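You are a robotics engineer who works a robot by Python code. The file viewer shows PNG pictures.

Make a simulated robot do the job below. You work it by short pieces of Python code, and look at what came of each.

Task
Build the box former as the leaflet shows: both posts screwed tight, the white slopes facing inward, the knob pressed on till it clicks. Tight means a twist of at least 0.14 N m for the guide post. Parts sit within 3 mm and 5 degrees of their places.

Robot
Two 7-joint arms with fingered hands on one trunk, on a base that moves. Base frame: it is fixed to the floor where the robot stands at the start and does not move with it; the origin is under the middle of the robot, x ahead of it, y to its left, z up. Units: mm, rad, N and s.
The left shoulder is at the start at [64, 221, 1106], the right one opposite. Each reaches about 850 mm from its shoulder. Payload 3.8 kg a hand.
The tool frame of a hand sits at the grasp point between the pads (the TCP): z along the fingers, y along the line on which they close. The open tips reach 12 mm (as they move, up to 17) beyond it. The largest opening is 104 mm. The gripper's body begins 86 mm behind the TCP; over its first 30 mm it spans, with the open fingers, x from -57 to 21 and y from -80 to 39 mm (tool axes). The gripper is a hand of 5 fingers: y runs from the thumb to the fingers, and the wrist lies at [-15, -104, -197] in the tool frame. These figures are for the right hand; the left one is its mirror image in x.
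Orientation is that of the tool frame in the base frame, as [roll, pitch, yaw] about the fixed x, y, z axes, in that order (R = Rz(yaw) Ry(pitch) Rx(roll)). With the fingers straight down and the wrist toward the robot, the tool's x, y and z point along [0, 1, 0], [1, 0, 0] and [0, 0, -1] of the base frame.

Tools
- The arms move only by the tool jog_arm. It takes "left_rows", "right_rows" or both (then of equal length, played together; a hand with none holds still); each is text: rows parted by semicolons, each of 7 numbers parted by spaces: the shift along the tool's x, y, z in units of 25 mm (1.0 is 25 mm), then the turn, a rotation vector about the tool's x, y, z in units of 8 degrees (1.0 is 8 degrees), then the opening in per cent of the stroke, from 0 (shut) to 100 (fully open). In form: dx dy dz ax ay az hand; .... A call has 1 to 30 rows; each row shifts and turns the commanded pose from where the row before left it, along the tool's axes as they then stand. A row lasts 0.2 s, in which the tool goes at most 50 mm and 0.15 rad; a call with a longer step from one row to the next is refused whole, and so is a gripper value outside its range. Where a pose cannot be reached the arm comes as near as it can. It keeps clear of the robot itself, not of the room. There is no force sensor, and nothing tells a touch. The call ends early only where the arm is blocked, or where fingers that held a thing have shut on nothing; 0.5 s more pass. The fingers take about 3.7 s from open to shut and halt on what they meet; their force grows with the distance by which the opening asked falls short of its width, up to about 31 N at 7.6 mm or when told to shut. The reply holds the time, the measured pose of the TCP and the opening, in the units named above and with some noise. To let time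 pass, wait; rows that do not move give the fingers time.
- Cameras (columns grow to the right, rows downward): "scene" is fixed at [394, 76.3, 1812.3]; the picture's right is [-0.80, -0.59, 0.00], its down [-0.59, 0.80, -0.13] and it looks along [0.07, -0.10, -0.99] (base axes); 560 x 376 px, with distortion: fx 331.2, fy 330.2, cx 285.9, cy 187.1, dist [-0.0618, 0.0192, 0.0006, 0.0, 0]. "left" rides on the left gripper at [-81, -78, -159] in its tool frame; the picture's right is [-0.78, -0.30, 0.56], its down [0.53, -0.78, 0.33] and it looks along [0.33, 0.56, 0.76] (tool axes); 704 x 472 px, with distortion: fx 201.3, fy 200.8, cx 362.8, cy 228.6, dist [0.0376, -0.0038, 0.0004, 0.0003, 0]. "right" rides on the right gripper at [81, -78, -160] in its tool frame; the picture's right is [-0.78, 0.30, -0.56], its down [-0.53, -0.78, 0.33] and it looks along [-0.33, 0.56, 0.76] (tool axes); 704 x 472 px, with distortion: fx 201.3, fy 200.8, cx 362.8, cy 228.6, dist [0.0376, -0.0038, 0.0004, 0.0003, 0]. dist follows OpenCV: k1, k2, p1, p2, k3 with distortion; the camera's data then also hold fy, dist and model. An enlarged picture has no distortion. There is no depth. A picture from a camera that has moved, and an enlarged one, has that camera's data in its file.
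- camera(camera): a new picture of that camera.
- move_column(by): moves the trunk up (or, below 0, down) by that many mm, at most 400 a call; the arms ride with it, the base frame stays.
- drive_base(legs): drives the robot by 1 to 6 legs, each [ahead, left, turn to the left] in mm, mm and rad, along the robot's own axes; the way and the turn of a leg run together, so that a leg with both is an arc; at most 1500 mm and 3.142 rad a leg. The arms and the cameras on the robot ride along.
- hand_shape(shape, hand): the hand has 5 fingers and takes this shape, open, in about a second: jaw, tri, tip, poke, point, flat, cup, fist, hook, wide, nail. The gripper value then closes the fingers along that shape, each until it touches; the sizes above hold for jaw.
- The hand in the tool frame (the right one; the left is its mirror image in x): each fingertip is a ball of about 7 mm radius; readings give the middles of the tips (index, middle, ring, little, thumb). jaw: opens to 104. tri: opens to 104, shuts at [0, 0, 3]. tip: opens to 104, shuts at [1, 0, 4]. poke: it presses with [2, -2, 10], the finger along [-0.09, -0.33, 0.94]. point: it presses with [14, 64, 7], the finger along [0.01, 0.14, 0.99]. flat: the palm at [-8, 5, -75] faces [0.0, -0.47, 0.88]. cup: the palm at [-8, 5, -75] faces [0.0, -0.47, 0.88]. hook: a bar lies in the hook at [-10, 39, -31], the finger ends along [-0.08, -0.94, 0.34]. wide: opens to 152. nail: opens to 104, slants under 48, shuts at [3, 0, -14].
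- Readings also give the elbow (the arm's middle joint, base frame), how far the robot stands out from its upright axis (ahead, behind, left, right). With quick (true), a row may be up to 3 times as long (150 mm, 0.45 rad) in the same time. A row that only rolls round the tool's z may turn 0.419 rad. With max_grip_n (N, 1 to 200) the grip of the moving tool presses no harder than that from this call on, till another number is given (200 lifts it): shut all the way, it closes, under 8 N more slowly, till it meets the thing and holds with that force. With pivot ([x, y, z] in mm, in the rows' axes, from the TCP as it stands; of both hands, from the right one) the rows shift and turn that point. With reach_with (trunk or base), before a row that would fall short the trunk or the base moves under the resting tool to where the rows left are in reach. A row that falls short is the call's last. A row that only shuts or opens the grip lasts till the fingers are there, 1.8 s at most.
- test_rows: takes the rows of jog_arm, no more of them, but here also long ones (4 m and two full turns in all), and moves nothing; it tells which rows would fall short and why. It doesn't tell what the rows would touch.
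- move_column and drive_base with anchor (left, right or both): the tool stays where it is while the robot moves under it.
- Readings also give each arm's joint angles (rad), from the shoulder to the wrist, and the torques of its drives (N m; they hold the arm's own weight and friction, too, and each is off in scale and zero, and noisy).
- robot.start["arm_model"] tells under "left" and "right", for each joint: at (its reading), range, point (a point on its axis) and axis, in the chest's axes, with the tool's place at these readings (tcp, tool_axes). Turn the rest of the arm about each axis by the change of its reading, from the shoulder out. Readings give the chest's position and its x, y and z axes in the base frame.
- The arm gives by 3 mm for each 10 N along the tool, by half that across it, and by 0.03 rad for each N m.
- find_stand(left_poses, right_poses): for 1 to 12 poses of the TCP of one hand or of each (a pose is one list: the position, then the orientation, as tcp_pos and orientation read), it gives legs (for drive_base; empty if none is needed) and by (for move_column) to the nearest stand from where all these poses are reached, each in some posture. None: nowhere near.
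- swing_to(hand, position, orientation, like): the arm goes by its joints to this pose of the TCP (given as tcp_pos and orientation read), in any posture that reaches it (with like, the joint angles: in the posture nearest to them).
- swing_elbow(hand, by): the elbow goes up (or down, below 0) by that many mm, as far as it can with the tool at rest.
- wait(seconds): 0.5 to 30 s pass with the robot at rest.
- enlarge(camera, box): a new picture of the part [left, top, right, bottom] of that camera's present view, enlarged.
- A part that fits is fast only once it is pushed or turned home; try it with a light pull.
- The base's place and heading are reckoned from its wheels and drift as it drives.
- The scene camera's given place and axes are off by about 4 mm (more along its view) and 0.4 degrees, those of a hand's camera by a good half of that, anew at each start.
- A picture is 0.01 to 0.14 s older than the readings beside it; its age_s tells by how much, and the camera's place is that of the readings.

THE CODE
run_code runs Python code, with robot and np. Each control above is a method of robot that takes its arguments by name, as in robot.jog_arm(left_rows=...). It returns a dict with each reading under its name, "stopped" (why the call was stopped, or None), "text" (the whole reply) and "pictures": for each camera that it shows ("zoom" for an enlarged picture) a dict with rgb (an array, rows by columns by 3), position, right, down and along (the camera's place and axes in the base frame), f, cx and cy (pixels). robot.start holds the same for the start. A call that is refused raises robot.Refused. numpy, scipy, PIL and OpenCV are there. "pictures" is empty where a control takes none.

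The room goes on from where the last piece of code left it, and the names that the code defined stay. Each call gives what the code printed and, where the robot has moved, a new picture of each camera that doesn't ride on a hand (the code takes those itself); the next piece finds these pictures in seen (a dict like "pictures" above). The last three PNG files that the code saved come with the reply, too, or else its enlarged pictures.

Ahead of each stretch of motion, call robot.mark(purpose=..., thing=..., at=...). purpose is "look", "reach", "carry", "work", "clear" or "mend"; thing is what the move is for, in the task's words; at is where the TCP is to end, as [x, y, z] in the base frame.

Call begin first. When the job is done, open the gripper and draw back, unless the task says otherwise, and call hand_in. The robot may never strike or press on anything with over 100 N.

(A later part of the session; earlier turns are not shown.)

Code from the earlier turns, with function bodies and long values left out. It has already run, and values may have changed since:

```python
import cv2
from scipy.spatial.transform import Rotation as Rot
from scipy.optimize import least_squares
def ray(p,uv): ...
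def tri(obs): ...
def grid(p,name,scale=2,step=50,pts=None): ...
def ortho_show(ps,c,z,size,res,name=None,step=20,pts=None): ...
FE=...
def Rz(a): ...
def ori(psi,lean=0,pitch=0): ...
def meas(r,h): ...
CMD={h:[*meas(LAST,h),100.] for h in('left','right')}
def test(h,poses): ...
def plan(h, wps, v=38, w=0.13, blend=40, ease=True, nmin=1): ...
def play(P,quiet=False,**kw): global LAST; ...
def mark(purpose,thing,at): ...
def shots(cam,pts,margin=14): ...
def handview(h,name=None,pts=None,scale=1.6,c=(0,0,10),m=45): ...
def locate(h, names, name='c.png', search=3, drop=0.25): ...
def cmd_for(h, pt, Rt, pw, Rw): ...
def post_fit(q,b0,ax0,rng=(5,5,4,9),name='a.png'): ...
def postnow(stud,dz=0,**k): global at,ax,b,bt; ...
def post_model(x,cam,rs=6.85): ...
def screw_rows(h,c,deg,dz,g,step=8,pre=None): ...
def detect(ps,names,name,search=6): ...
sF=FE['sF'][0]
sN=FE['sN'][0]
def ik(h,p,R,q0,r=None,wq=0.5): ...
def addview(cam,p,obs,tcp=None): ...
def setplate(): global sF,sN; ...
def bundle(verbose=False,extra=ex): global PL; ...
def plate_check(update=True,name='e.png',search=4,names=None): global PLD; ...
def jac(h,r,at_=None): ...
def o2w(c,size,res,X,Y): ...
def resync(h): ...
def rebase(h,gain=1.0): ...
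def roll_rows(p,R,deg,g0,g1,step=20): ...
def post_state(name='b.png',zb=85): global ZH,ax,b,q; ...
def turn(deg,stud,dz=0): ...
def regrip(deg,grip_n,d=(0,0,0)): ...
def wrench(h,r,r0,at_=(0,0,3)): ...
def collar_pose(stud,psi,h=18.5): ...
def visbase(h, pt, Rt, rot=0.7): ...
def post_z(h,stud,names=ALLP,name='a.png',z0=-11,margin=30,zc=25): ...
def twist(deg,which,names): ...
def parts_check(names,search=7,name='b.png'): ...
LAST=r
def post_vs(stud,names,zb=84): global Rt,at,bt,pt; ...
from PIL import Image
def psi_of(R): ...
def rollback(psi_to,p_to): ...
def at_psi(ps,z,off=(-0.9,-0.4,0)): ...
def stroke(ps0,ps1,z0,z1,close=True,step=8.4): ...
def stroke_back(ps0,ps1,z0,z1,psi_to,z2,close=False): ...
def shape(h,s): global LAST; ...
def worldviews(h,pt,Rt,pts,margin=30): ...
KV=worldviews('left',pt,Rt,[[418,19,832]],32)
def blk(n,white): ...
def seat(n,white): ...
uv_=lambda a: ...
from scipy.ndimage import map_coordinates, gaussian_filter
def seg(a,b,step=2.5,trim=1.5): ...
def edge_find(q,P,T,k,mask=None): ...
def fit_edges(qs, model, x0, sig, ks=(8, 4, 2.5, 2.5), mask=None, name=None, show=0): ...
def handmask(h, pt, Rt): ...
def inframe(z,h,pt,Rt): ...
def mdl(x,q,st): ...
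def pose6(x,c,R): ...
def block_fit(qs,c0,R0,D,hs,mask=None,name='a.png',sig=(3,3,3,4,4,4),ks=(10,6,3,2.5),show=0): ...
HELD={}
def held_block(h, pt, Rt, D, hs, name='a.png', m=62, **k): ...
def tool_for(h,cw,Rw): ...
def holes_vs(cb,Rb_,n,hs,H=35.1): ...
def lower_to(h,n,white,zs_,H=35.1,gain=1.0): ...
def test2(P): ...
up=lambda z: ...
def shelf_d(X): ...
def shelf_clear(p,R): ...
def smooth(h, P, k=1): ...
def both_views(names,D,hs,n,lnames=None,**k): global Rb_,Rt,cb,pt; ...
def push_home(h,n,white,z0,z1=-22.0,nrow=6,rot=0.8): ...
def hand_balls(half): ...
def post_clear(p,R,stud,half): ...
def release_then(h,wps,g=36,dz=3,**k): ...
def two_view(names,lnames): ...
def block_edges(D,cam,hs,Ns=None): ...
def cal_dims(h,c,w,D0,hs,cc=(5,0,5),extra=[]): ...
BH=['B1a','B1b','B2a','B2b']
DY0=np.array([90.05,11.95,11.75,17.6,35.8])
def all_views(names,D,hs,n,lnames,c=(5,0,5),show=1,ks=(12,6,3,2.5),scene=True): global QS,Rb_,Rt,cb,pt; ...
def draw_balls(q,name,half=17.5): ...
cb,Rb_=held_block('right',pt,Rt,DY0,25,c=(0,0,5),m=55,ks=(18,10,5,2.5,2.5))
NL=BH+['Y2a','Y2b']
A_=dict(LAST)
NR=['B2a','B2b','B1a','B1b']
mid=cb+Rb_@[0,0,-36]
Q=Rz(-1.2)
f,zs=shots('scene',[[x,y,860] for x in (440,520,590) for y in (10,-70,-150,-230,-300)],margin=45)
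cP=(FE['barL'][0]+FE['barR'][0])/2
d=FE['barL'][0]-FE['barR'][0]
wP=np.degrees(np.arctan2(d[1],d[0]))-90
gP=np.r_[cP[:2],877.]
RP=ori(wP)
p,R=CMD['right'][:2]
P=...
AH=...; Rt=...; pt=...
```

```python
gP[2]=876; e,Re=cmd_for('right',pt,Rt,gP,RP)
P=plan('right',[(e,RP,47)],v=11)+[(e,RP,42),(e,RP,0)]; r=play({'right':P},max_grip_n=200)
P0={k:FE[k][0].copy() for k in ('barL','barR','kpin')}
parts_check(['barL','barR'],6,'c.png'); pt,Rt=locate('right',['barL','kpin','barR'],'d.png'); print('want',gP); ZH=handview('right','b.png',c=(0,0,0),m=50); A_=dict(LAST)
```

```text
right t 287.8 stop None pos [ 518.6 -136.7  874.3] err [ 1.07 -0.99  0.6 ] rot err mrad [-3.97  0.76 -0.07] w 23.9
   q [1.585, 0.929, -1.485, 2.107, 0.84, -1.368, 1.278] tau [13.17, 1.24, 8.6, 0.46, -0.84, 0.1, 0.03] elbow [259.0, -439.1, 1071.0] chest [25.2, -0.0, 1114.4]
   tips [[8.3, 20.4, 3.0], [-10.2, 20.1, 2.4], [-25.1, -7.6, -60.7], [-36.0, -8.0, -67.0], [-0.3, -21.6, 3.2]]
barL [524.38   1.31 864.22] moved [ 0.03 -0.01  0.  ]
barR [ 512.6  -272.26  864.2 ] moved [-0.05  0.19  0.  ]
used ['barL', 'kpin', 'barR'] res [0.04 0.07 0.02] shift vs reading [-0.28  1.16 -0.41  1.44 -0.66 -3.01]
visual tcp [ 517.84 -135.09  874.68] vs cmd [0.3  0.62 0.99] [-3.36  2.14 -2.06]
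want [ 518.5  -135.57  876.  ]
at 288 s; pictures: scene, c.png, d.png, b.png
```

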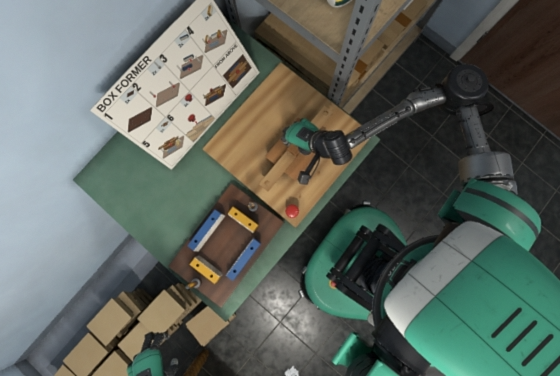

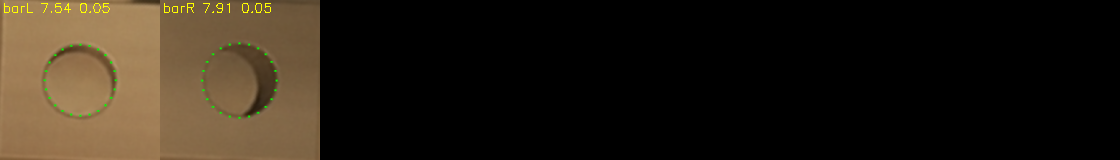

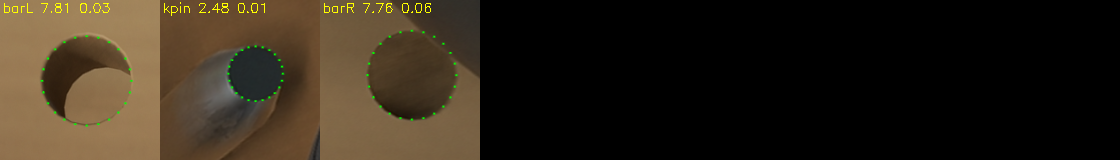

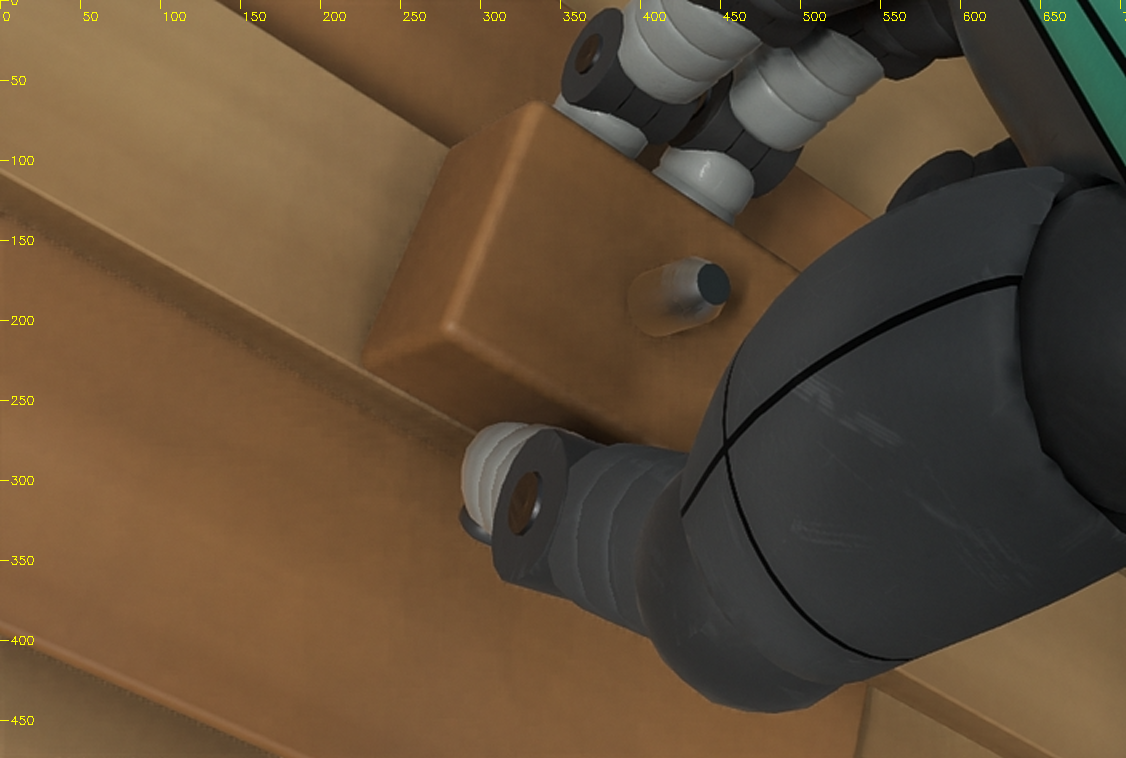

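```python
PM={k:Rz(wP).T@(P0[k]-cP) for k in P0}; HELD['right']=(Rt.T@(cP-pt),Rt.T@Rz(wP)); OFF=pt-meas(LAST,'right')[0]
def punch_fit(rnames=None,lnames=None,search=9):
    global pt,Rt,cb,Rb_
    try: pt,Rt=locate('right',rnames,None)
    except Exception: pt,Rt=meas(LAST,'right'); pt=pt+[-0.5,1,0]; print('tool from readings')
    c0,R0=HELD['right']; cw,Rw=pt+Rt@c0,Rt@R0; L=locate('left',lnames,None) if lnames else None
    for it in (0,1):
        for k in PM: FE[k]=(cw+Rw@PM[k],FE[k][1])
        rays=[]
        for cam,ks in (('right',list(PM)),('scene',['barL','barR']))+((('left',list(PM)),) if L else ()):
            X=[FE[k][0] for k in ks]; zs=shots('scene',X,24)[1] if cam=='scene' else worldviews(cam,*((pt,Rt) if cam=='right' else L),X,24)
            detect(zs,ks,{'right':'d.png','scene':'c.png','left':'e.png'}[cam],search if it==0 else 3)
            for k,Xk in detect.X.items(): o=zs[0]['position']; rays.append((cam,k,o,(Xk-o)/np.linalg.norm(Xk-o)))
        def f(x):
            c,R=pose6(x,cw,Rw); return np.r_[np.concatenate([np.cross(c+R@PM[k]-o,d) for _,k,o,d in rays])/0.2,x/[4,4,4,4,3,4]]
        s=least_squares(f,np.zeros(6),loss='soft_l1'); cw,Rw=pose6(s.x,cw,Rw)
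    print([(a,k,round(float(e_),2)) for (a,k,_,_),e_ in zip(rays,np.linalg.norm(s.fun[:-6].reshape(-1,3),axis=1)*0.2)])
    cb,Rb_=cw,Rw; HELD['right']=(Rt.T@(cb-pt),Rt.T@Rb_); print('in hand moved',HELD['right'][0]-c0,np.degrees(Rot.from_matrix(HELD['right'][1]@R0.T).as_rotvec()))
    for k in PM: FE[k]=(cb+Rb_@PM[k],FE[k][1])
    print('punch',cb,'rpy',Rot.from_matrix(Rb_).as_euler('xyz',degrees=True))
    for k,s_ in (('barL',sF),('barR',sN)): print(k,'mouth vs post top',cb+Rb_@(PM[k]-up(12))-np.r_[s_[:2],922.75])
p,R=CMD['right'][:2]; cS=(sF+sN)/2
mark('carry','punch',np.r_[cS[:2],888]); r=play({'right':[(p+up(z),R,0) for z in (3,8,14,18)]})
punch_fit(); wrench('right',LAST,A_)
```

```text
right t 289.2 stop None pos [ 520.2 -135.6  893. ] err [2.67 0.11 1.3 ] rot err mrad [-3.88  2.77 -3.08] w 23.9
   q [1.639, 0.927, -1.478, 2.112, 0.892, -1.395, 1.271] tau [14.77, 0.74, 10.48, 0.77, -1.35, 0.47, 0.05] elbow [264.1, -434.9, 1084.1] chest [25.7, -0.1, 1112.0]
   tips [[8.3, 20.4, 3.0], [-10.2, 20.1, 2.4], [-25.3, -4.8, -64.4], [-37.4, -6.2, -69.9], [-0.3, -21.6, 3.2]]
tool from readings
[('right', 'barL', 0.92), ('right', 'barR', 0.2), ('right', 'kpin', 0.11), ('scene', 'barL', 0.44), ('scene', 'barR', 0.38)]
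in hand moved [ 0.89 -0.46 -0.19] [ 0.03  0.44 -0.36]
punch [ 519.94 -134.18  882.71] rpy [ 0.41  0.06 -2.15]
barL mouth vs post top [   8.83 -350.93  -51.04]
barR mouth vs post top [  -2.79 -350.76  -53.03]
on hand, tool axes: F [-0.96 -0.2   3.68] M [0.18 0.07 0.01] | 4-dof F [-0.79 -0.64  3.92] Mz(world) -0.067 res [-0.32 -0.08  0.07  0.12 -0.08 -0.04  0.  ]
at 289 s; pictures: scene, d.png, c.png
```

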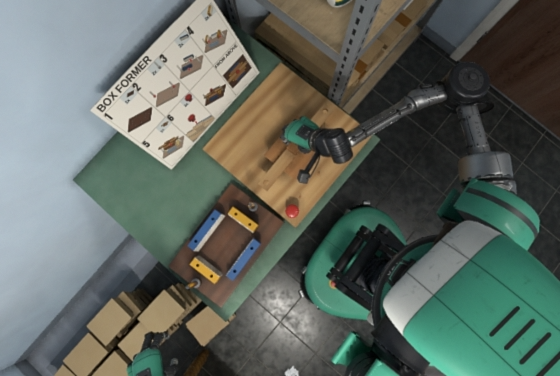

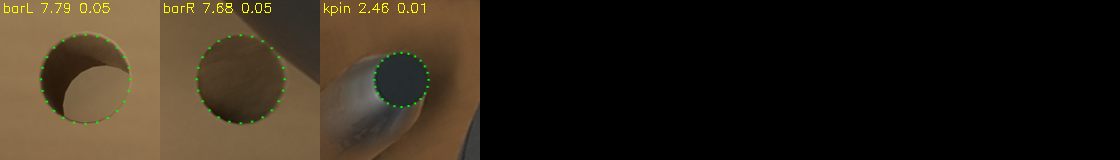

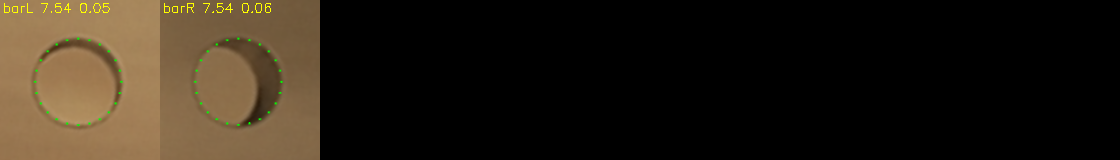

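```python
d=sF-sN; wS=np.degrees(np.arctan2(d[1],d[0]))-90
pw,Rw=tool_for('right',np.r_[cS[:2],922.75+12+16],Rz(wS)); pw=pw-[1.0,1.2,0]
p,R=CMD['right'][:2]
P=smooth('right',plan('right',[(np.r_[p[:2],1020],R,0),(np.r_[pw[:2],1020],Rw,0),(pw,Rw,0)],v=24,blend=45),k=2)
print(len(P),test('right',P[-30:])[:40]); print([q[0].round(0).tolist() for q in P])
print('least gap of the body over the near post',min(q[0][2]-10.5-56-922.75 for q in P if abs(q[0][1]-79.7)<77.5+7+20),'of the bar',min(q[0][2]-10.5-12-922.75 for q in P if q[0][1]>79.7-155-7-20))
```

```text
29 every row is in reach
right fingertips a
[[518.0, -136.0, 892.0], [518.0, -136.0, 895.0], [518.0, -136.0, 904.0], [518.0, -136.0, 919.0], [518.0, -136.0, 939.0], [518.0, -135.0, 961.0], [518.0, -132.0, 982.0], [517.0, -126.0, 999.0], [517.0, -114.0, 1010.0], [517.0, -97.0, 1017.0], [517.0, -76.0, 1019.0], [517.0, -53.0, 1020.0], [517.0, -30.0, 1020.0], [517.0, -7.0, 1020.0], [517.0, 17.0, 1020.0], [517.0, 40.0, 1020.0], [516.0, 64.0, 1020.0], [516.0, 87.0, 1020.0], [516.0, 110.0, 1020.0], [516.0, 134.0, 1020.0], [516.0, 157.0, 1020.0], [516.0, 179.0, 1018.0], [516.0, 196.0, 1012.0], [516.0, 208.0, 1001.0], [516.0, 213.0, 986.0], [516.0, 215.0, 973.0], [516.0, 215.0, 965.0], [516.0, 215.0, 962.0], [516.0, 215.0, 961.0]]
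least gap of the body over the near post 28.74903066849447 of the bar 15.789682791393716
at 289 s; pictures: scene
```

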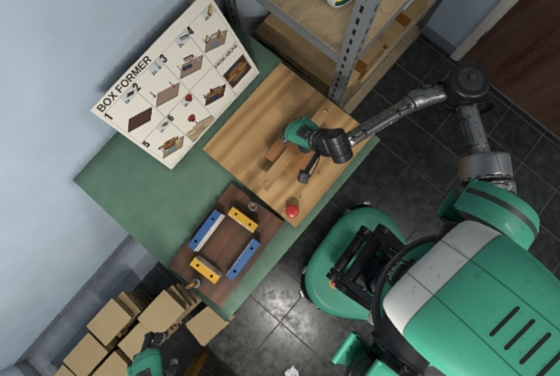

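```python
r=play({'right':P})
parts_check(AH,3,'b.png'); punch_fit(AH,AH,search=12)
Image.fromarray(robot.camera(camera='left')['pictures']['left']['rgb']).save('a.png')
```

```text
right t 295.9 stop None pos [518.6 216.3 962.5] err [2.92 1.1  1.46] rot err mrad [ 0.16 -4.03  0.64] w 23.9
   q [1.936, -0.257, -1.593, 1.168, 1.108, -1.496, 1.445] tau [17.14, 2.71, 8.86, -1.3, -1.28, 0.12, 0.03] elbow [331.3, -117.8, 1151.2] chest [24.8, 0.4, 1113.0]
   tips [[8.3, 20.4, 3.0], [-10.2, 20.1, 2.4], [-25.3, -4.8, -64.4], [-37.4, -6.2, -69.9], [-0.3, -21.6, 3.2]]
B2a [446.72 176.61 857.37] moved [0.   0.01 0.  ]
Y2a [492.95 125.63 857.37] moved [-0.02 -0.02  0.  ]
used ['B2a', 'B2b', 'Y1a'] res [0.03 0.03 0.  ] shift vs reading [-0.34  0.66  0.78 -0.06  0.21  0.76]
visual tcp [516.2  216.52 962.29] vs cmd [0.52 1.32 1.25] [ 1.05 -4.97  1.04]
used ['B2a', 'B2b', 'Y1a', 'Y1b'] res [0.03 0.07 0.05 0.01] shift vs reading [-0.25  1.18 -0.33  0.09  0.02  0.76]
visual tcp [450.93 472.3  999.46] vs cmd [ 0.93  2.3  -0.54] [-2.11 -0.67 -2.88]
[('right', 'barL', 0.1), ('right', 'barR', 0.15), ('right', 'kpin', 0.09), ('scene', 'barL', 0.09), ('scene', 'barR', 0.16), ('left', 'barL', 0.14), ('left', 'kpin', 0.1)]
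in hand moved [-0.59  0.68  0.72] [-0.46 -0.21  0.03]
punch [517.17 216.28 951.29] rpy [-0.15 -0.75  0.32]
barL mouth vs post top [ 0.35 -0.5  16.19]
barR mouth vs post top [ 0.49 -0.51 16.91]
at 296 s; pictures: scene, c.png, e.png, a.png
```

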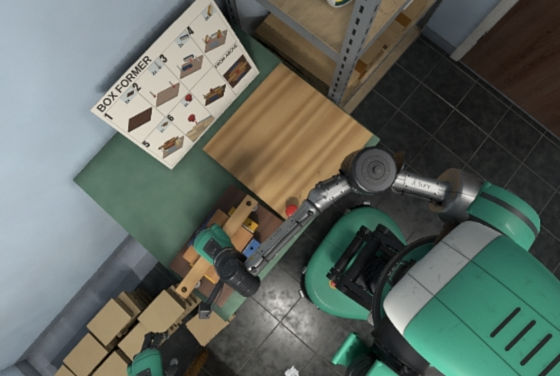

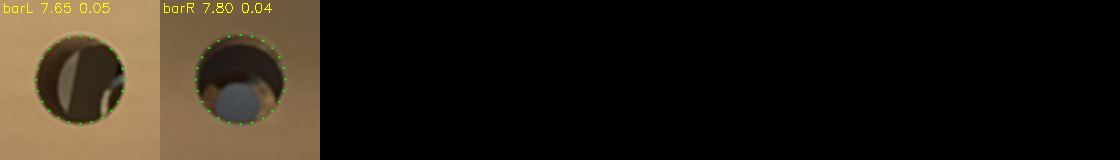

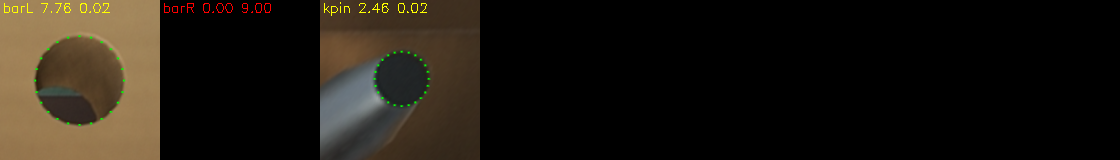

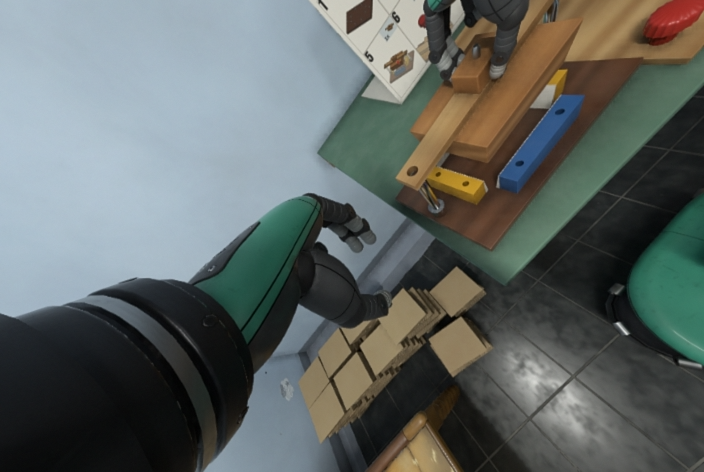

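```python
A_=dict(LAST); p,R=CMD['right'][:2]; d=np.array([-0.3,0.3,0])
r=play({'right':[(p+d*min(1,z/8)-up(z),R,0) for z in (2,6,10,14,18,22,25,27)]})
punch_fit(AH,AH); wrench('right',LAST,A_)
a_,b__=locate('left',AH,None); grid(worldviews('left',a_,b__,[np.r_[sF[:2],900]-[0,50,0]],70)[0],'a.png',1.6)
```

```text
right t 297.8 stop None pos [516.6 214.5 936.3] err [ 1.22 -1.    2.26] rot err mrad [ 0.16 -4.03  0.64] w 23.9
   q [1.89, -0.253, -1.625, 1.189, 1.072, -1.471, 1.48] tau [16.7, 2.34, 8.8, -0.93, -1.42, 0.13, 0.07] elbow [337.1, -121.1, 1140.5] chest [24.8, 0.4, 1113.0]
   tips [[8.3, 20.4, 3.0], [-10.2, 20.1, 2.4], [-25.3, -4.8, -64.4], [-37.4, -6.2, -69.9], [-0.3, -21.6, 3.2]]
used ['B2a', 'Y1a'] res [0.02 0.01] shift vs reading [-0.4   0.32  0.26  0.14  0.08 -2.08]
visual tcp [515.11 216.22 935.63] vs cmd [-0.27  0.72  1.59] [ 1.64 -3.69  1.7 ]
used ['B2a', 'B2b', 'Y1a'] res [0.04 0.09 0.04] shift vs reading [-0.19  1.1  -0.46  0.09 -0.11  0.65]
visual tcp [450.98 472.23 999.32] vs cmd [ 0.98  2.23 -0.68] [-2.11 -0.76 -2.99]
[('right', 'barL', 0.06), ('right', 'barR', 0.06), ('right', 'kpin', 0.07), ('scene', 'barL', 0.1), ('scene', 'barR', 0.06), ('left', 'barL', 0.12), ('left', 'kpin', 0.08)]
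in hand moved [ 0.07 -0.05  0.  ] [-0.11  0.5   0.05]
punch [516.01 216.06 924.63] rpy [ 0.38 -0.79  0.3 ]
barL mouth vs post top [-0.77 -0.61 -9.2 ]
barR mouth vs post top [ -0.69  -0.62 -11.04]
on hand, tool axes: F [ 0.43  1.23 -0.79] M [ 0.43 -0.14  0.01] | 4-dof F [-0.48 -0.02 -0.42] Mz(world) 0.029 res [-0.25 -0.18 -0.03  0.31 -0.19 -0.07  0.  ]
used ['B2a', 'B2b', 'Y1a'] res [0.04 0.09 0.04] shift vs reading [-0.21  1.12 -0.44  0.09 -0.1   0.72]
visual tcp [450.96 472.24 999.34] vs cmd [ 0.96  2.24 -0.66] [-2.11 -0.75 -2.93]
at 298 s; pictures: scene, c.png, e.png, a.png
```

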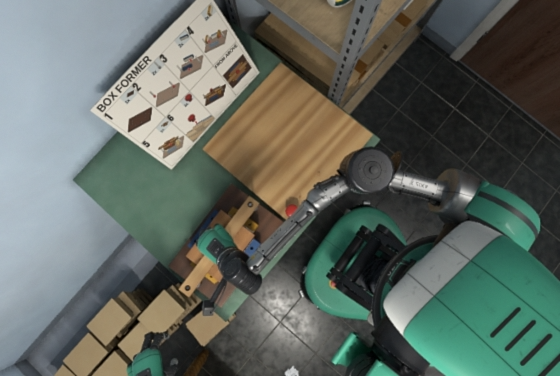

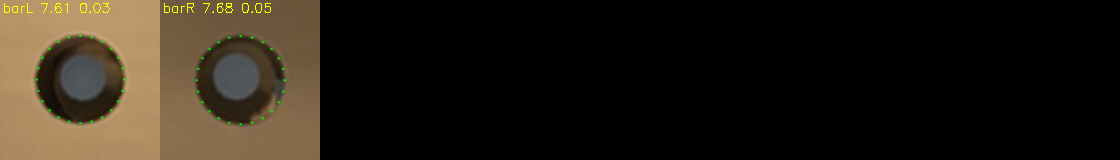

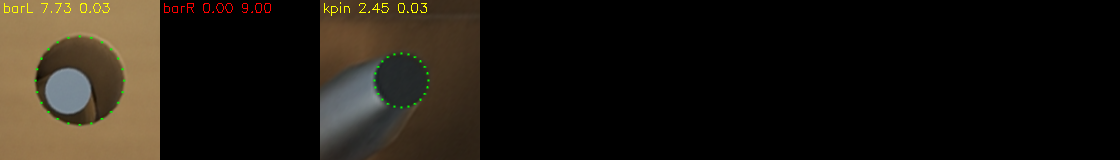

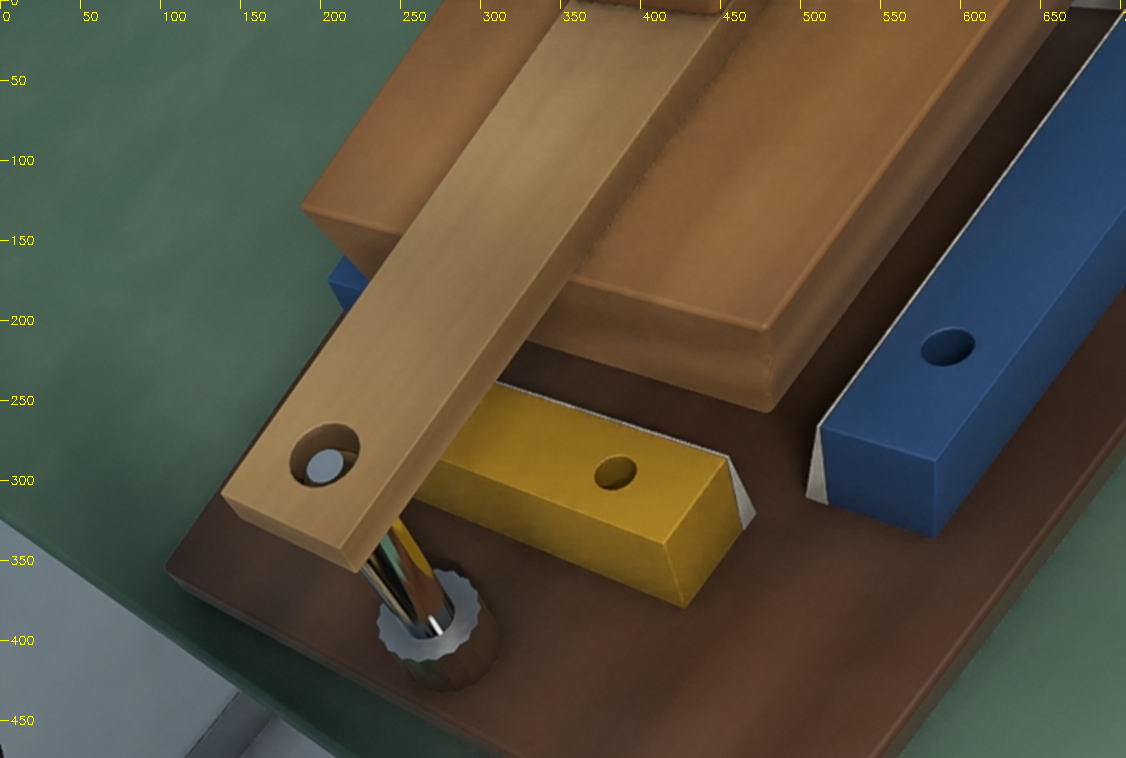

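```python
p,R=CMD['right'][:2]; pw,Rw=tool_for('right',np.r_[cS[:2],875.0],Rz(wS)); e,Re=cmd_for('right',pt,Rt,pw,Rw); rv=Rot.from_matrix(Re@R.T).as_rotvec()*0.7; print(e-p)
P=[(np.r_[(p+(e-p)*min(1,t*3))[:2],p[2]+(e[2]-p[2])*t],Rot.from_rotvec(rv*min(1,t*2)).as_matrix()@R,0) for t in (.06,.16,.29,.43,.57,.70,.81,.89,.95,1)]
r=play({'right':P})
parts_check(AH,3,'b.png'); punch_fit(AH,AH); wrench('right',LAST,A_)
a_,b__=locate('left',AH,None); grid(worldviews('left',a_,b__,[np.r_[sF[:2],870]-[0,70,0]],80)[0],'a.png',1.6)
```

```text
[  1.04   0.77 -49.62]
right t 300.1 stop None pos [517.5 216.3 887.9] err [1.08 0.03 3.48] rot err mrad [-1.09 -3.39 -2.31] w 23.2
   q [1.761, -0.267, -1.63, 1.159, 0.956, -1.456, 1.48] tau [14.77, 0.51, 7.47, -0.22, -1.31, 0.4, 0.11] elbow [336.2, -114.2, 1104.7] chest [24.3, 0.8, 1112.7]
   tips [[8.3, 20.4, 3.0], [-7.9, 19.5, 3.3], [-25.2, -4.4, -66.3], [-37.4, -6.2, -69.9], [-0.3, -21.6, 3.2]]
B1a [587.97 177.22 857.38] moved [0.11 0.01 0.  ]
B1b [587.4  257.07 857.34] moved [ 0.   -0.01  0.  ]
B2a [446.74 176.64 857.37] moved [0.02 0.03 0.  ]
Y2a [492.93 125.67 857.37] moved [-0.02  0.03  0.  ]
Y2b [542.92 126.55 857.37] moved [ 0.02 -0.06  0.  ]
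Y1a [490.86 306.92 857.37] moved [ 0.05 -0.09  0.  ]
Y1b [540.78 307.32 857.37] moved [-0.03 -0.05  0.  ]
used ['B1b', 'B2a', 'Y2a', 'Y1a'] res [0.03 0.12 0.16 0.  ] shift vs reading [-1.02  0.48 -0.41 -0.09 -0.5  -0.97]
visual tcp [516.98 216.61 888.24] vs cmd [0.56 0.35 3.81] [ 0.11 -5.78 -0.89]
used ['B1b', 'B2a', 'B2b', 'Y2a', 'Y1a'] res [0.04 0.08 0.16 0.15 0.03] shift vs reading [-1.32  1.41 -0.12  0.24 -1.93 -0.03]
visual tcp [ 450.08  471.63 1000.05] vs cmd [0.08 1.63 0.05] [-0.94 -3.07 -2.45]
[('right', 'kpin', 0.01), ('scene', 'barL', 0.0), ('left', 'kpin', 0.01)]
in hand moved [0.52 0.08 0.11] [ 0.08  0.27 -0.35]
punch [517.89 216.9  877.11] rpy [ 0.3  -0.27  0.49]
barL mouth vs post top [  0.54   0.22 -56.91]
barR mouth vs post top [  1.53   0.21 -58.37]
on hand, tool axes: F [-3.64  1.99 -5.83] M [ 1.03  0.35 -0.29] | 4-dof F [-2.75 -0.33 -4.78] Mz(world) 0.011 res [-0.25 -1.14 -0.48  0.65 -0.52 -0.22  0.01]
used ['B1b', 'B2a', 'B2b', 'Y2a', 'Y1a'] res [0.04 0.08 0.16 0.15 0.03] shift vs reading [-1.32  1.41 -0.11  0.25 -1.93 -0.01]
visual tcp [ 450.07  471.63 1000.06] vs cmd [0.07 1.63 0.06] [-0.94 -3.07 -2.43]
at 300 s; pictures: scene, c.png, e.png, a.png
```

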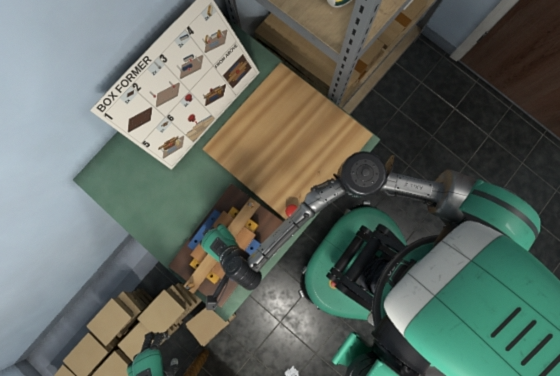

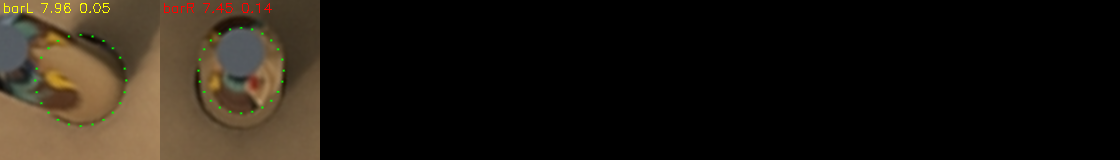

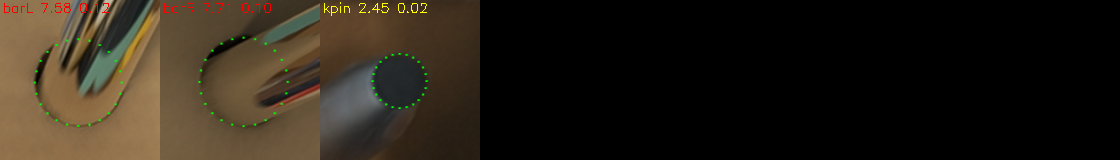

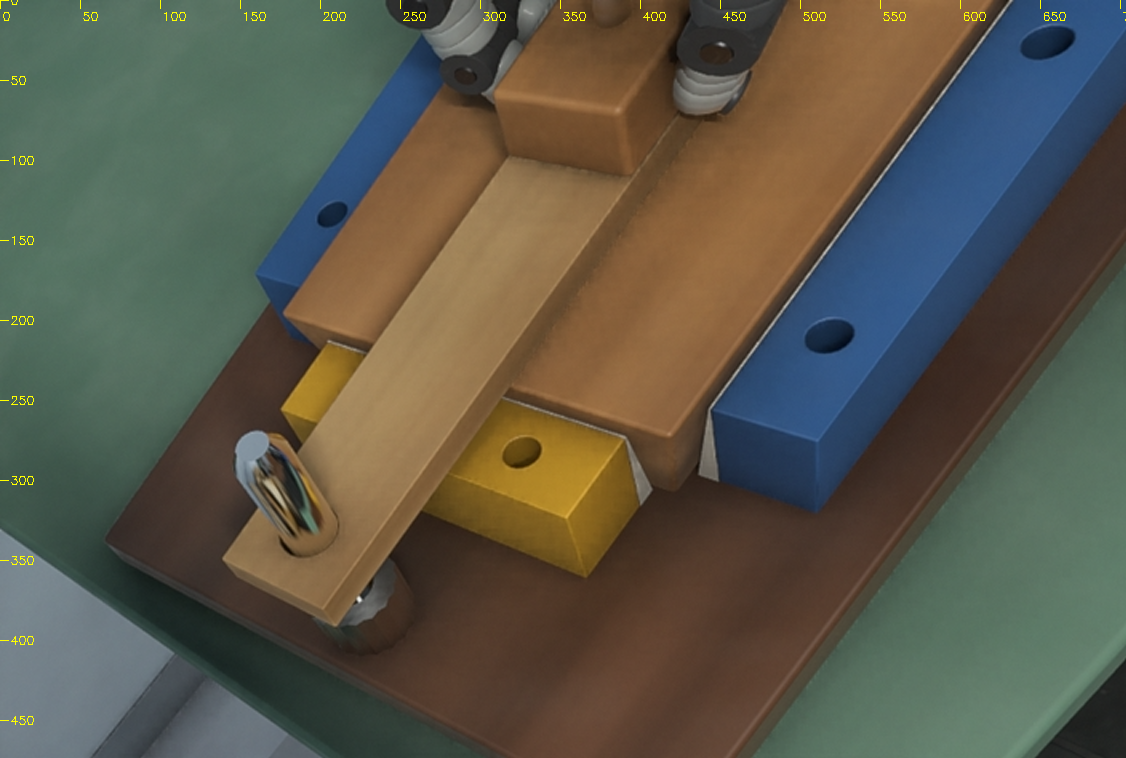

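```python
K0=np.array([418,19,828.])
kL=worldviews('left',a_,b__,[K0],30); kR=worldviews('right',pt,Rt,[K0],30); kS=shots('scene',[K0],30)[1]; print(len(kL),len(kR),len(kS),len(KV))
grid(KV[0],'a.png',1.6)
if kL: grid(kL[0],'b.png',1.6)
if kR: grid(kR[0],'c.png',1.6)
```

```text
1 1 1 1
at 300 s; pictures: a.png, b.png, c.png
```

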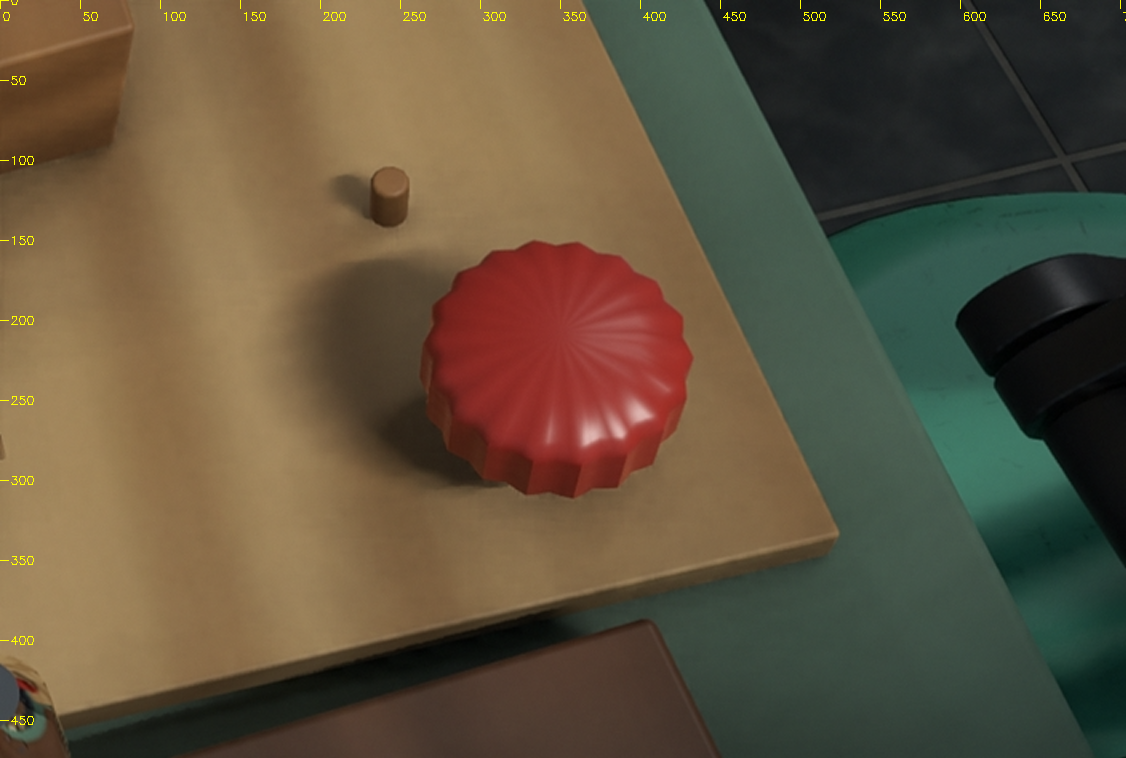

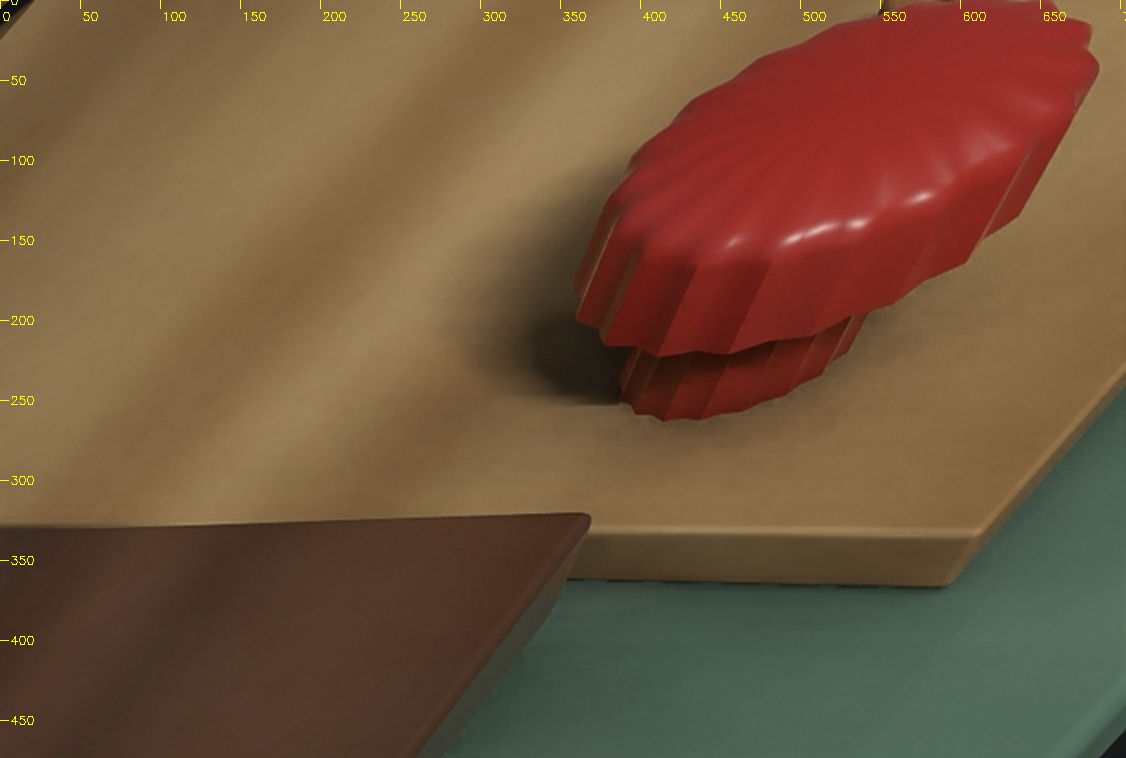

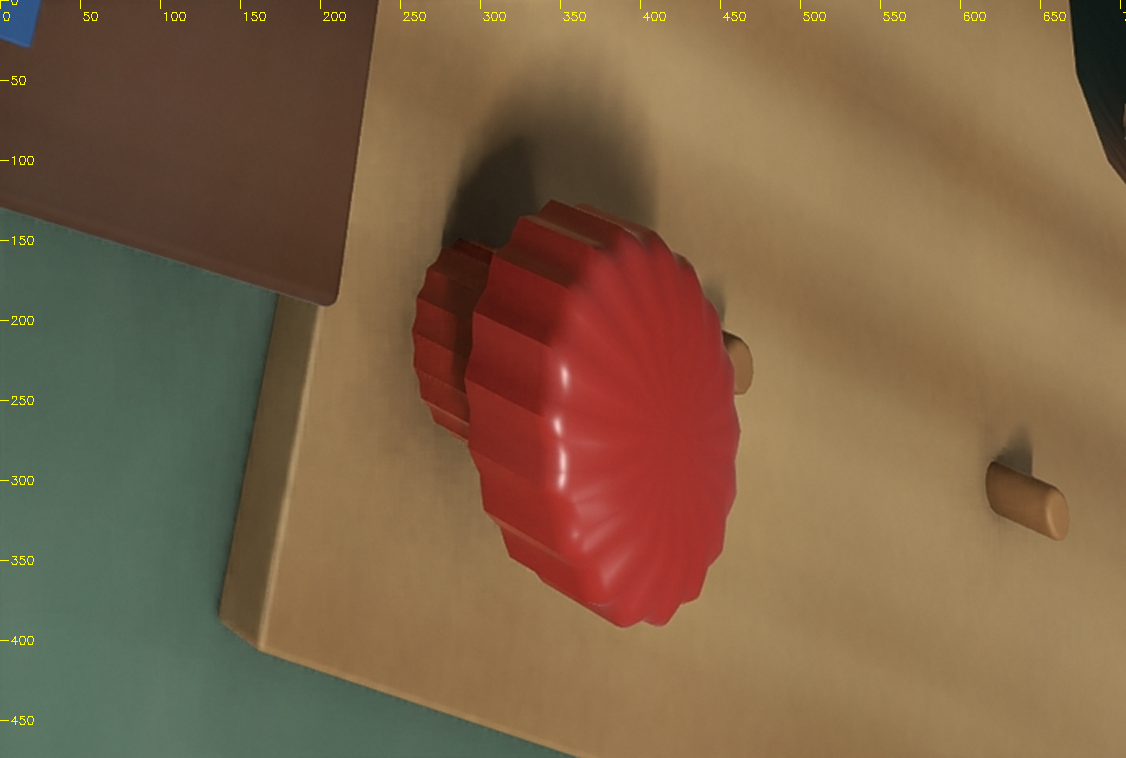

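```python
def red_contour(q,n=260):
    im=gaussian_filter(q['rgb'].astype(float),(0.7,0.7,0)); red=(im[...,0]-im[...,1])/(im[...,0]+4)
    m=cv2.resize(red,None,fx=3,fy=3,interpolation=cv2.INTER_CUBIC)>0.52
    cs,_=cv2.findContours(m.astype(np.uint8),cv2.RETR_EXTERNAL,cv2.CHAIN_APPROX_NONE); big=max(cv2.contourArea(c_) for c_ in cs)
    u=(np.vstack([c_[:,0] for c_ in cs if cv2.contourArea(c_)>0.08*big])+.5)/3-.5
    h,w=red.shape; u=u[(u[:,0]>2)&(u[:,1]>2)&(u[:,0]<w-3)&(u[:,1]<h-5)]; u=u[np.linspace(0,len(u)-1,n).astype(int)]
    return np.array([ray(q,a)[1] for a in u]),u
def knob_sdf(X,K):
    Rh,Rs,z1,z2,hd,am,pw_=K; rho=np.hypot(X[...,0],X[...,1]); th=np.arctan2(X[...,1],X[...,0])*18/(2*np.pi); k=1-am*2*abs(th-np.round(th)); z=X[...,2]
    head=np.maximum(np.maximum(rho-Rh*k,z1-z),(z-z2-hd*(1-(rho/(Rh*k))**pw_))*0.85)
    return np.minimum(head,np.maximum(np.maximum(rho-Rs*k,-z),z-z1-3))
def knob_res(q,D,c,R,K):
    o=R.T@(q['position']-c); d=D@R; t0=d@(np.array([0,0,18])-o); ts=t0[:,None]+np.linspace(-32,32,65); v=knob_sdf(o+d[:,None]*ts[...,None],K)
    ts=ts[np.arange(len(d)),v.argmin(1)][:,None]+np.linspace(-1,1,41); return knob_sdf(o+d[:,None]*ts[...,None],K).min(1)
def knob_fit(qs,c0,R0,K,dims=False,sig=(4,4,4,4,4,30),mask=None,name=None,show=0):
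    obs=[red_contour(q) for q in qs]
    if mask is not None:
        ms=[mask(q,q['position']+D*(D@(c0+R0@[0,0,20]-q['position']))[:,None]) for q,(D,u) in zip(qs,obs)]; obs=[(D[m],u[m]) for (D,u),m in zip(obs,ms)]
    sg=np.r_[sig,[2,2,5,5,3,.05,1] if dims else []]
    def f(x):
        c,R=pose6(x,c0,R0); return np.concatenate([knob_res(q,D,c,R,K+x[6:] if dims else K)/0.15 for q,(D,u) in zip(qs,obs)]+[x/sg])
    best=None
    for ph in (0,-6.7,6.7):
        x=np.zeros(len(sg)); x[5]=ph
        for fs in (6,1.5): s=least_squares(f,x,loss='cauchy',f_scale=fs,x_scale=sg,max_nfev=25); x=s.x
        if best is None or s.cost<best.cost: best=s
    x=best.x; c,R=pose6(x,c0,R0); K=K+x[6:] if dims else K; rs=[knob_res(q,D,c,R,K) for q,(D,u) in zip(qs,obs)]
    print('knob fit',[(len(r_),int((abs(r_)<.35).sum()),round(float(np.median(abs(r_))),2)) for r_ in rs],'sd',np.sqrt(np.diag(np.linalg.pinv(best.jac.T@best.jac)))[:6])
    if name:
        im=cv2.resize(np.ascontiguousarray((255*(qs[show]['rgb']/255.)**0.8).astype(np.uint8)),None,fx=1.6,fy=1.6,interpolation=cv2.INTER_CUBIC)
        for a,r_ in zip(obs[show][1],rs[show]): cv2.circle(im,tuple(int(v) for v in ((a+.5)*1.6-.5)*16),20,(0,255,0) if abs(r_)<.35 else (0,128,255),-1,cv2.LINE_AA,4)
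        Image.fromarray(im).save(name)
    return c,R,K
cK,RK,KD=knob_fit(KV+kL+kR+kS,np.array([418,19,808.2]),np.eye(3),np.array([20,11.5,21,31,4,.06,3.]),dims=True,sig=(4,4,0.05,.02,.02,30),name='a.png',show=2); print(cK,Rot.from_matrix(RK).as_euler('xyz',degrees=True),KD)
f,zs=shots('scene',[[830,-10,870]],55); grid(zs[0],'b.png',1.8)
```

```text
knob fit [(260, 260, 0.01), (260, 218, 0.03), (260, 230, 0.03), (260, 217, 0.01)] sd [0.01 0.01 0.02 0.02 0.02 0.04]
[418.11  21.54 807.68] [ -0.    -0.   -33.12] [ 19.21   9.58  18.38  28.65 -10.24  -0.05 880.54]
at 300 s; pictures: a.png, b.png
```

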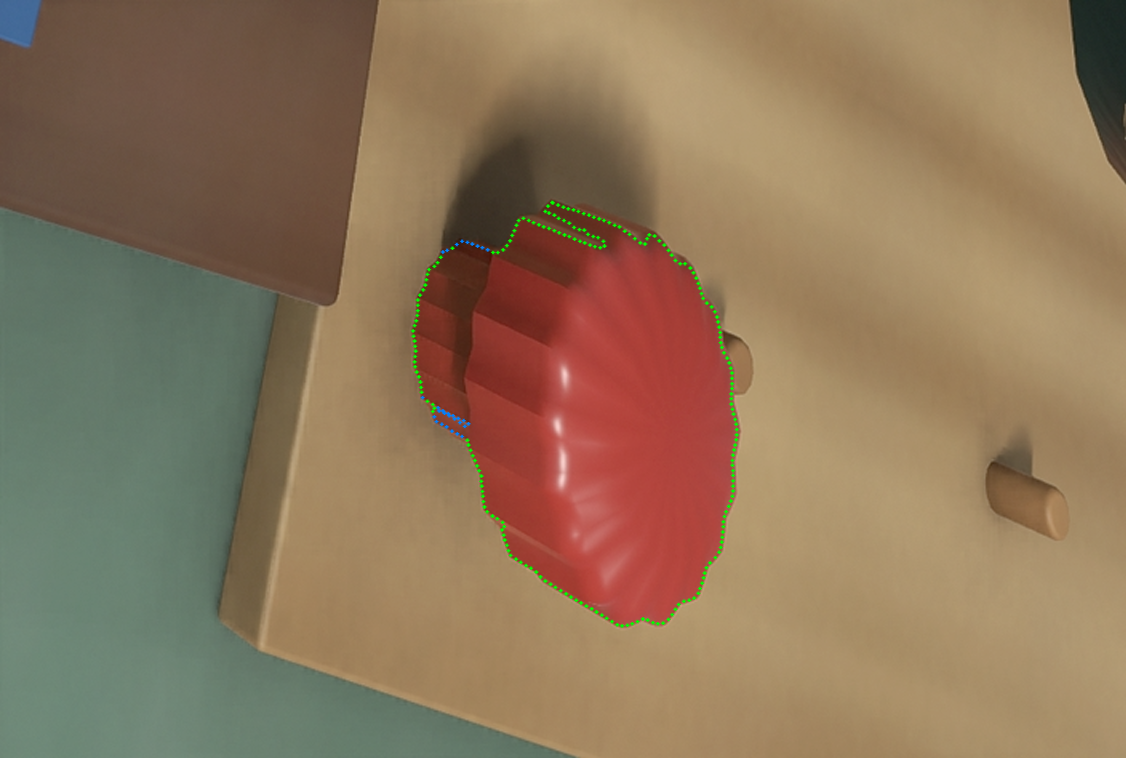

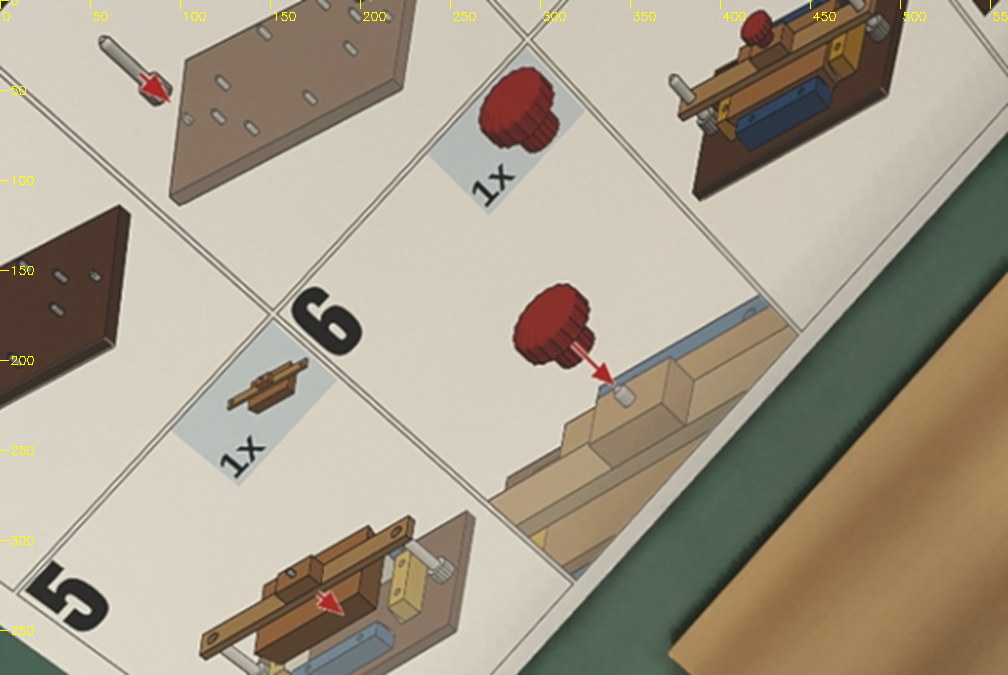

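```python
def red_contour(q,n=260,thr=0.48):
    im=gaussian_filter(q['rgb'].astype(float),(0.7,0.7,0)); red=(im[...,0]-im[...,1])/(im[...,0]+4); hue=(im[...,1]-im[...,2])/(np.maximum(im[...,0]-im[...,2],0)+3)
    big=lambda a:cv2.resize(a,None,fx=3,fy=3,interpolation=cv2.INTER_CUBIC)
    m=((big(red)>thr)&(big(hue)<0.27)).astype(np.uint8); m=cv2.morphologyEx(m,cv2.MORPH_CLOSE,cv2.getStructuringElement(cv2.MORPH_ELLIPSE,(25,25)))
    cs,_=cv2.findContours(m,cv2.RETR_EXTERNAL,cv2.CHAIN_APPROX_NONE); bg=max(cv2.contourArea(c_) for c_ in cs)
    u=(np.vstack([c_[:,0] for c_ in cs if cv2.contourArea(c_)>0.08*bg])+.5)/3-.5
    h,w=red.shape; u=u[(u[:,0]>6)&(u[:,1]>6)&(u[:,0]<w-7)&(u[:,1]<h-9)]; u=u[np.linspace(0,len(u)-1,n).astype(int)]
    return np.array([ray(q,a)[1] for a in u]),u
def knob_fit(qs,c0,R0,K,dims=False,sig=(4,4,4,4,4,30),mask=None,name=None,show=0,phs=(0,-6.7,6.7)):
    obs=[red_contour(q) for q in qs]
    if mask is not None:
        ms=[mask(q,q['position']+D*(D@(c0+R0@[0,0,20]-q['position'])-14)[:,None]) for q,(D,u) in zip(qs,obs)]; obs=[(D[m],u[m]) for (D,u),m in zip(obs,ms)]
    sg=np.r_[sig,[1,1,3,3,1.2,.015] if dims else []]; KK=lambda x:K+np.r_[x[6:],0] if dims else K
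    def f(x):
        c,R=pose6(x,c0,R0); return np.concatenate([knob_res(q,D,c,R,KK(x))/0.15 for q,(D,u) in zip(qs,obs) if len(D)]+[x/sg])
    best=None
    for ph in phs:
        x=np.zeros(len(sg)); x[5]=ph
        for fs in (6,1.5): s=least_squares(f,x,loss='cauchy',f_scale=fs,x_scale=sg,max_nfev=30,bounds=(-3*sg,3*sg)); x=s.x
        if best is None or s.cost<best.cost: best=s
    x=best.x; c,R=pose6(x,c0,R0); K=KK(x); rs=[knob_res(q,D,c,R,K) if len(D) else np.array([9.]) for q,(D,u) in zip(qs,obs)]
    print('knob fit',[(len(r_),int((abs(r_)<.35).sum()),round(float(np.median(abs(r_))),2)) for r_ in rs],'sd',np.sqrt(np.diag(np.linalg.pinv(best.jac.T@best.jac)))[:6])
    for nm,sh in zip(np.atleast_1d(name),np.atleast_1d(show)) if name else ():
        im=cv2.resize(np.ascontiguousarray((255*(qs[sh]['rgb']/255.)**0.8).astype(np.uint8)),None,fx=1.6,fy=1.6,interpolation=cv2.INTER_CUBIC)
        for a,r_ in zip(obs[sh][1],rs[sh]): cv2.circle(im,tuple(int(v) for v in ((a+.5)*1.6-.5)*16),20,(0,255,0) if abs(r_)<.35 else (0,128,255),-1,cv2.LINE_AA,4)
        Image.fromarray(im).save(str(nm))
    return c,R,K
cK,RK,KD=knob_fit(KV+kL+kR+kS,np.array([418,21.5,808.2]),np.eye(3),np.array([20,11,18.5,29,4,.06,3.]),dims=True,sig=(4,4,0.02,.02,.02,30),name=['a.png','b.png'],show=[2,0]); print(cK,Rot.from_matrix(RK).as_euler('xyz',degrees=True),KD)
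print('apex',tri([(KV[0],np.array([567,333])/1.6),(kR[0],np.array([672,433])/1.6)]))
```

```text
knob fit [(260, 253, 0.12), (260, 240, 0.11), (260, 241, 0.09), (260, 170, 0.16)] sd [0.02 0.04 0.03 0.07 0.05 0.07]
[418.23  21.62 808.26] [-0.04 -0.06 -2.91] [20.2  11.   17.88 31.57  0.4   0.07  3.  ]
apex (array([418.15,  22.67, 845.1 ]), [0.66, 0.66])
at 300 s; pictures: a.png, b.png
```

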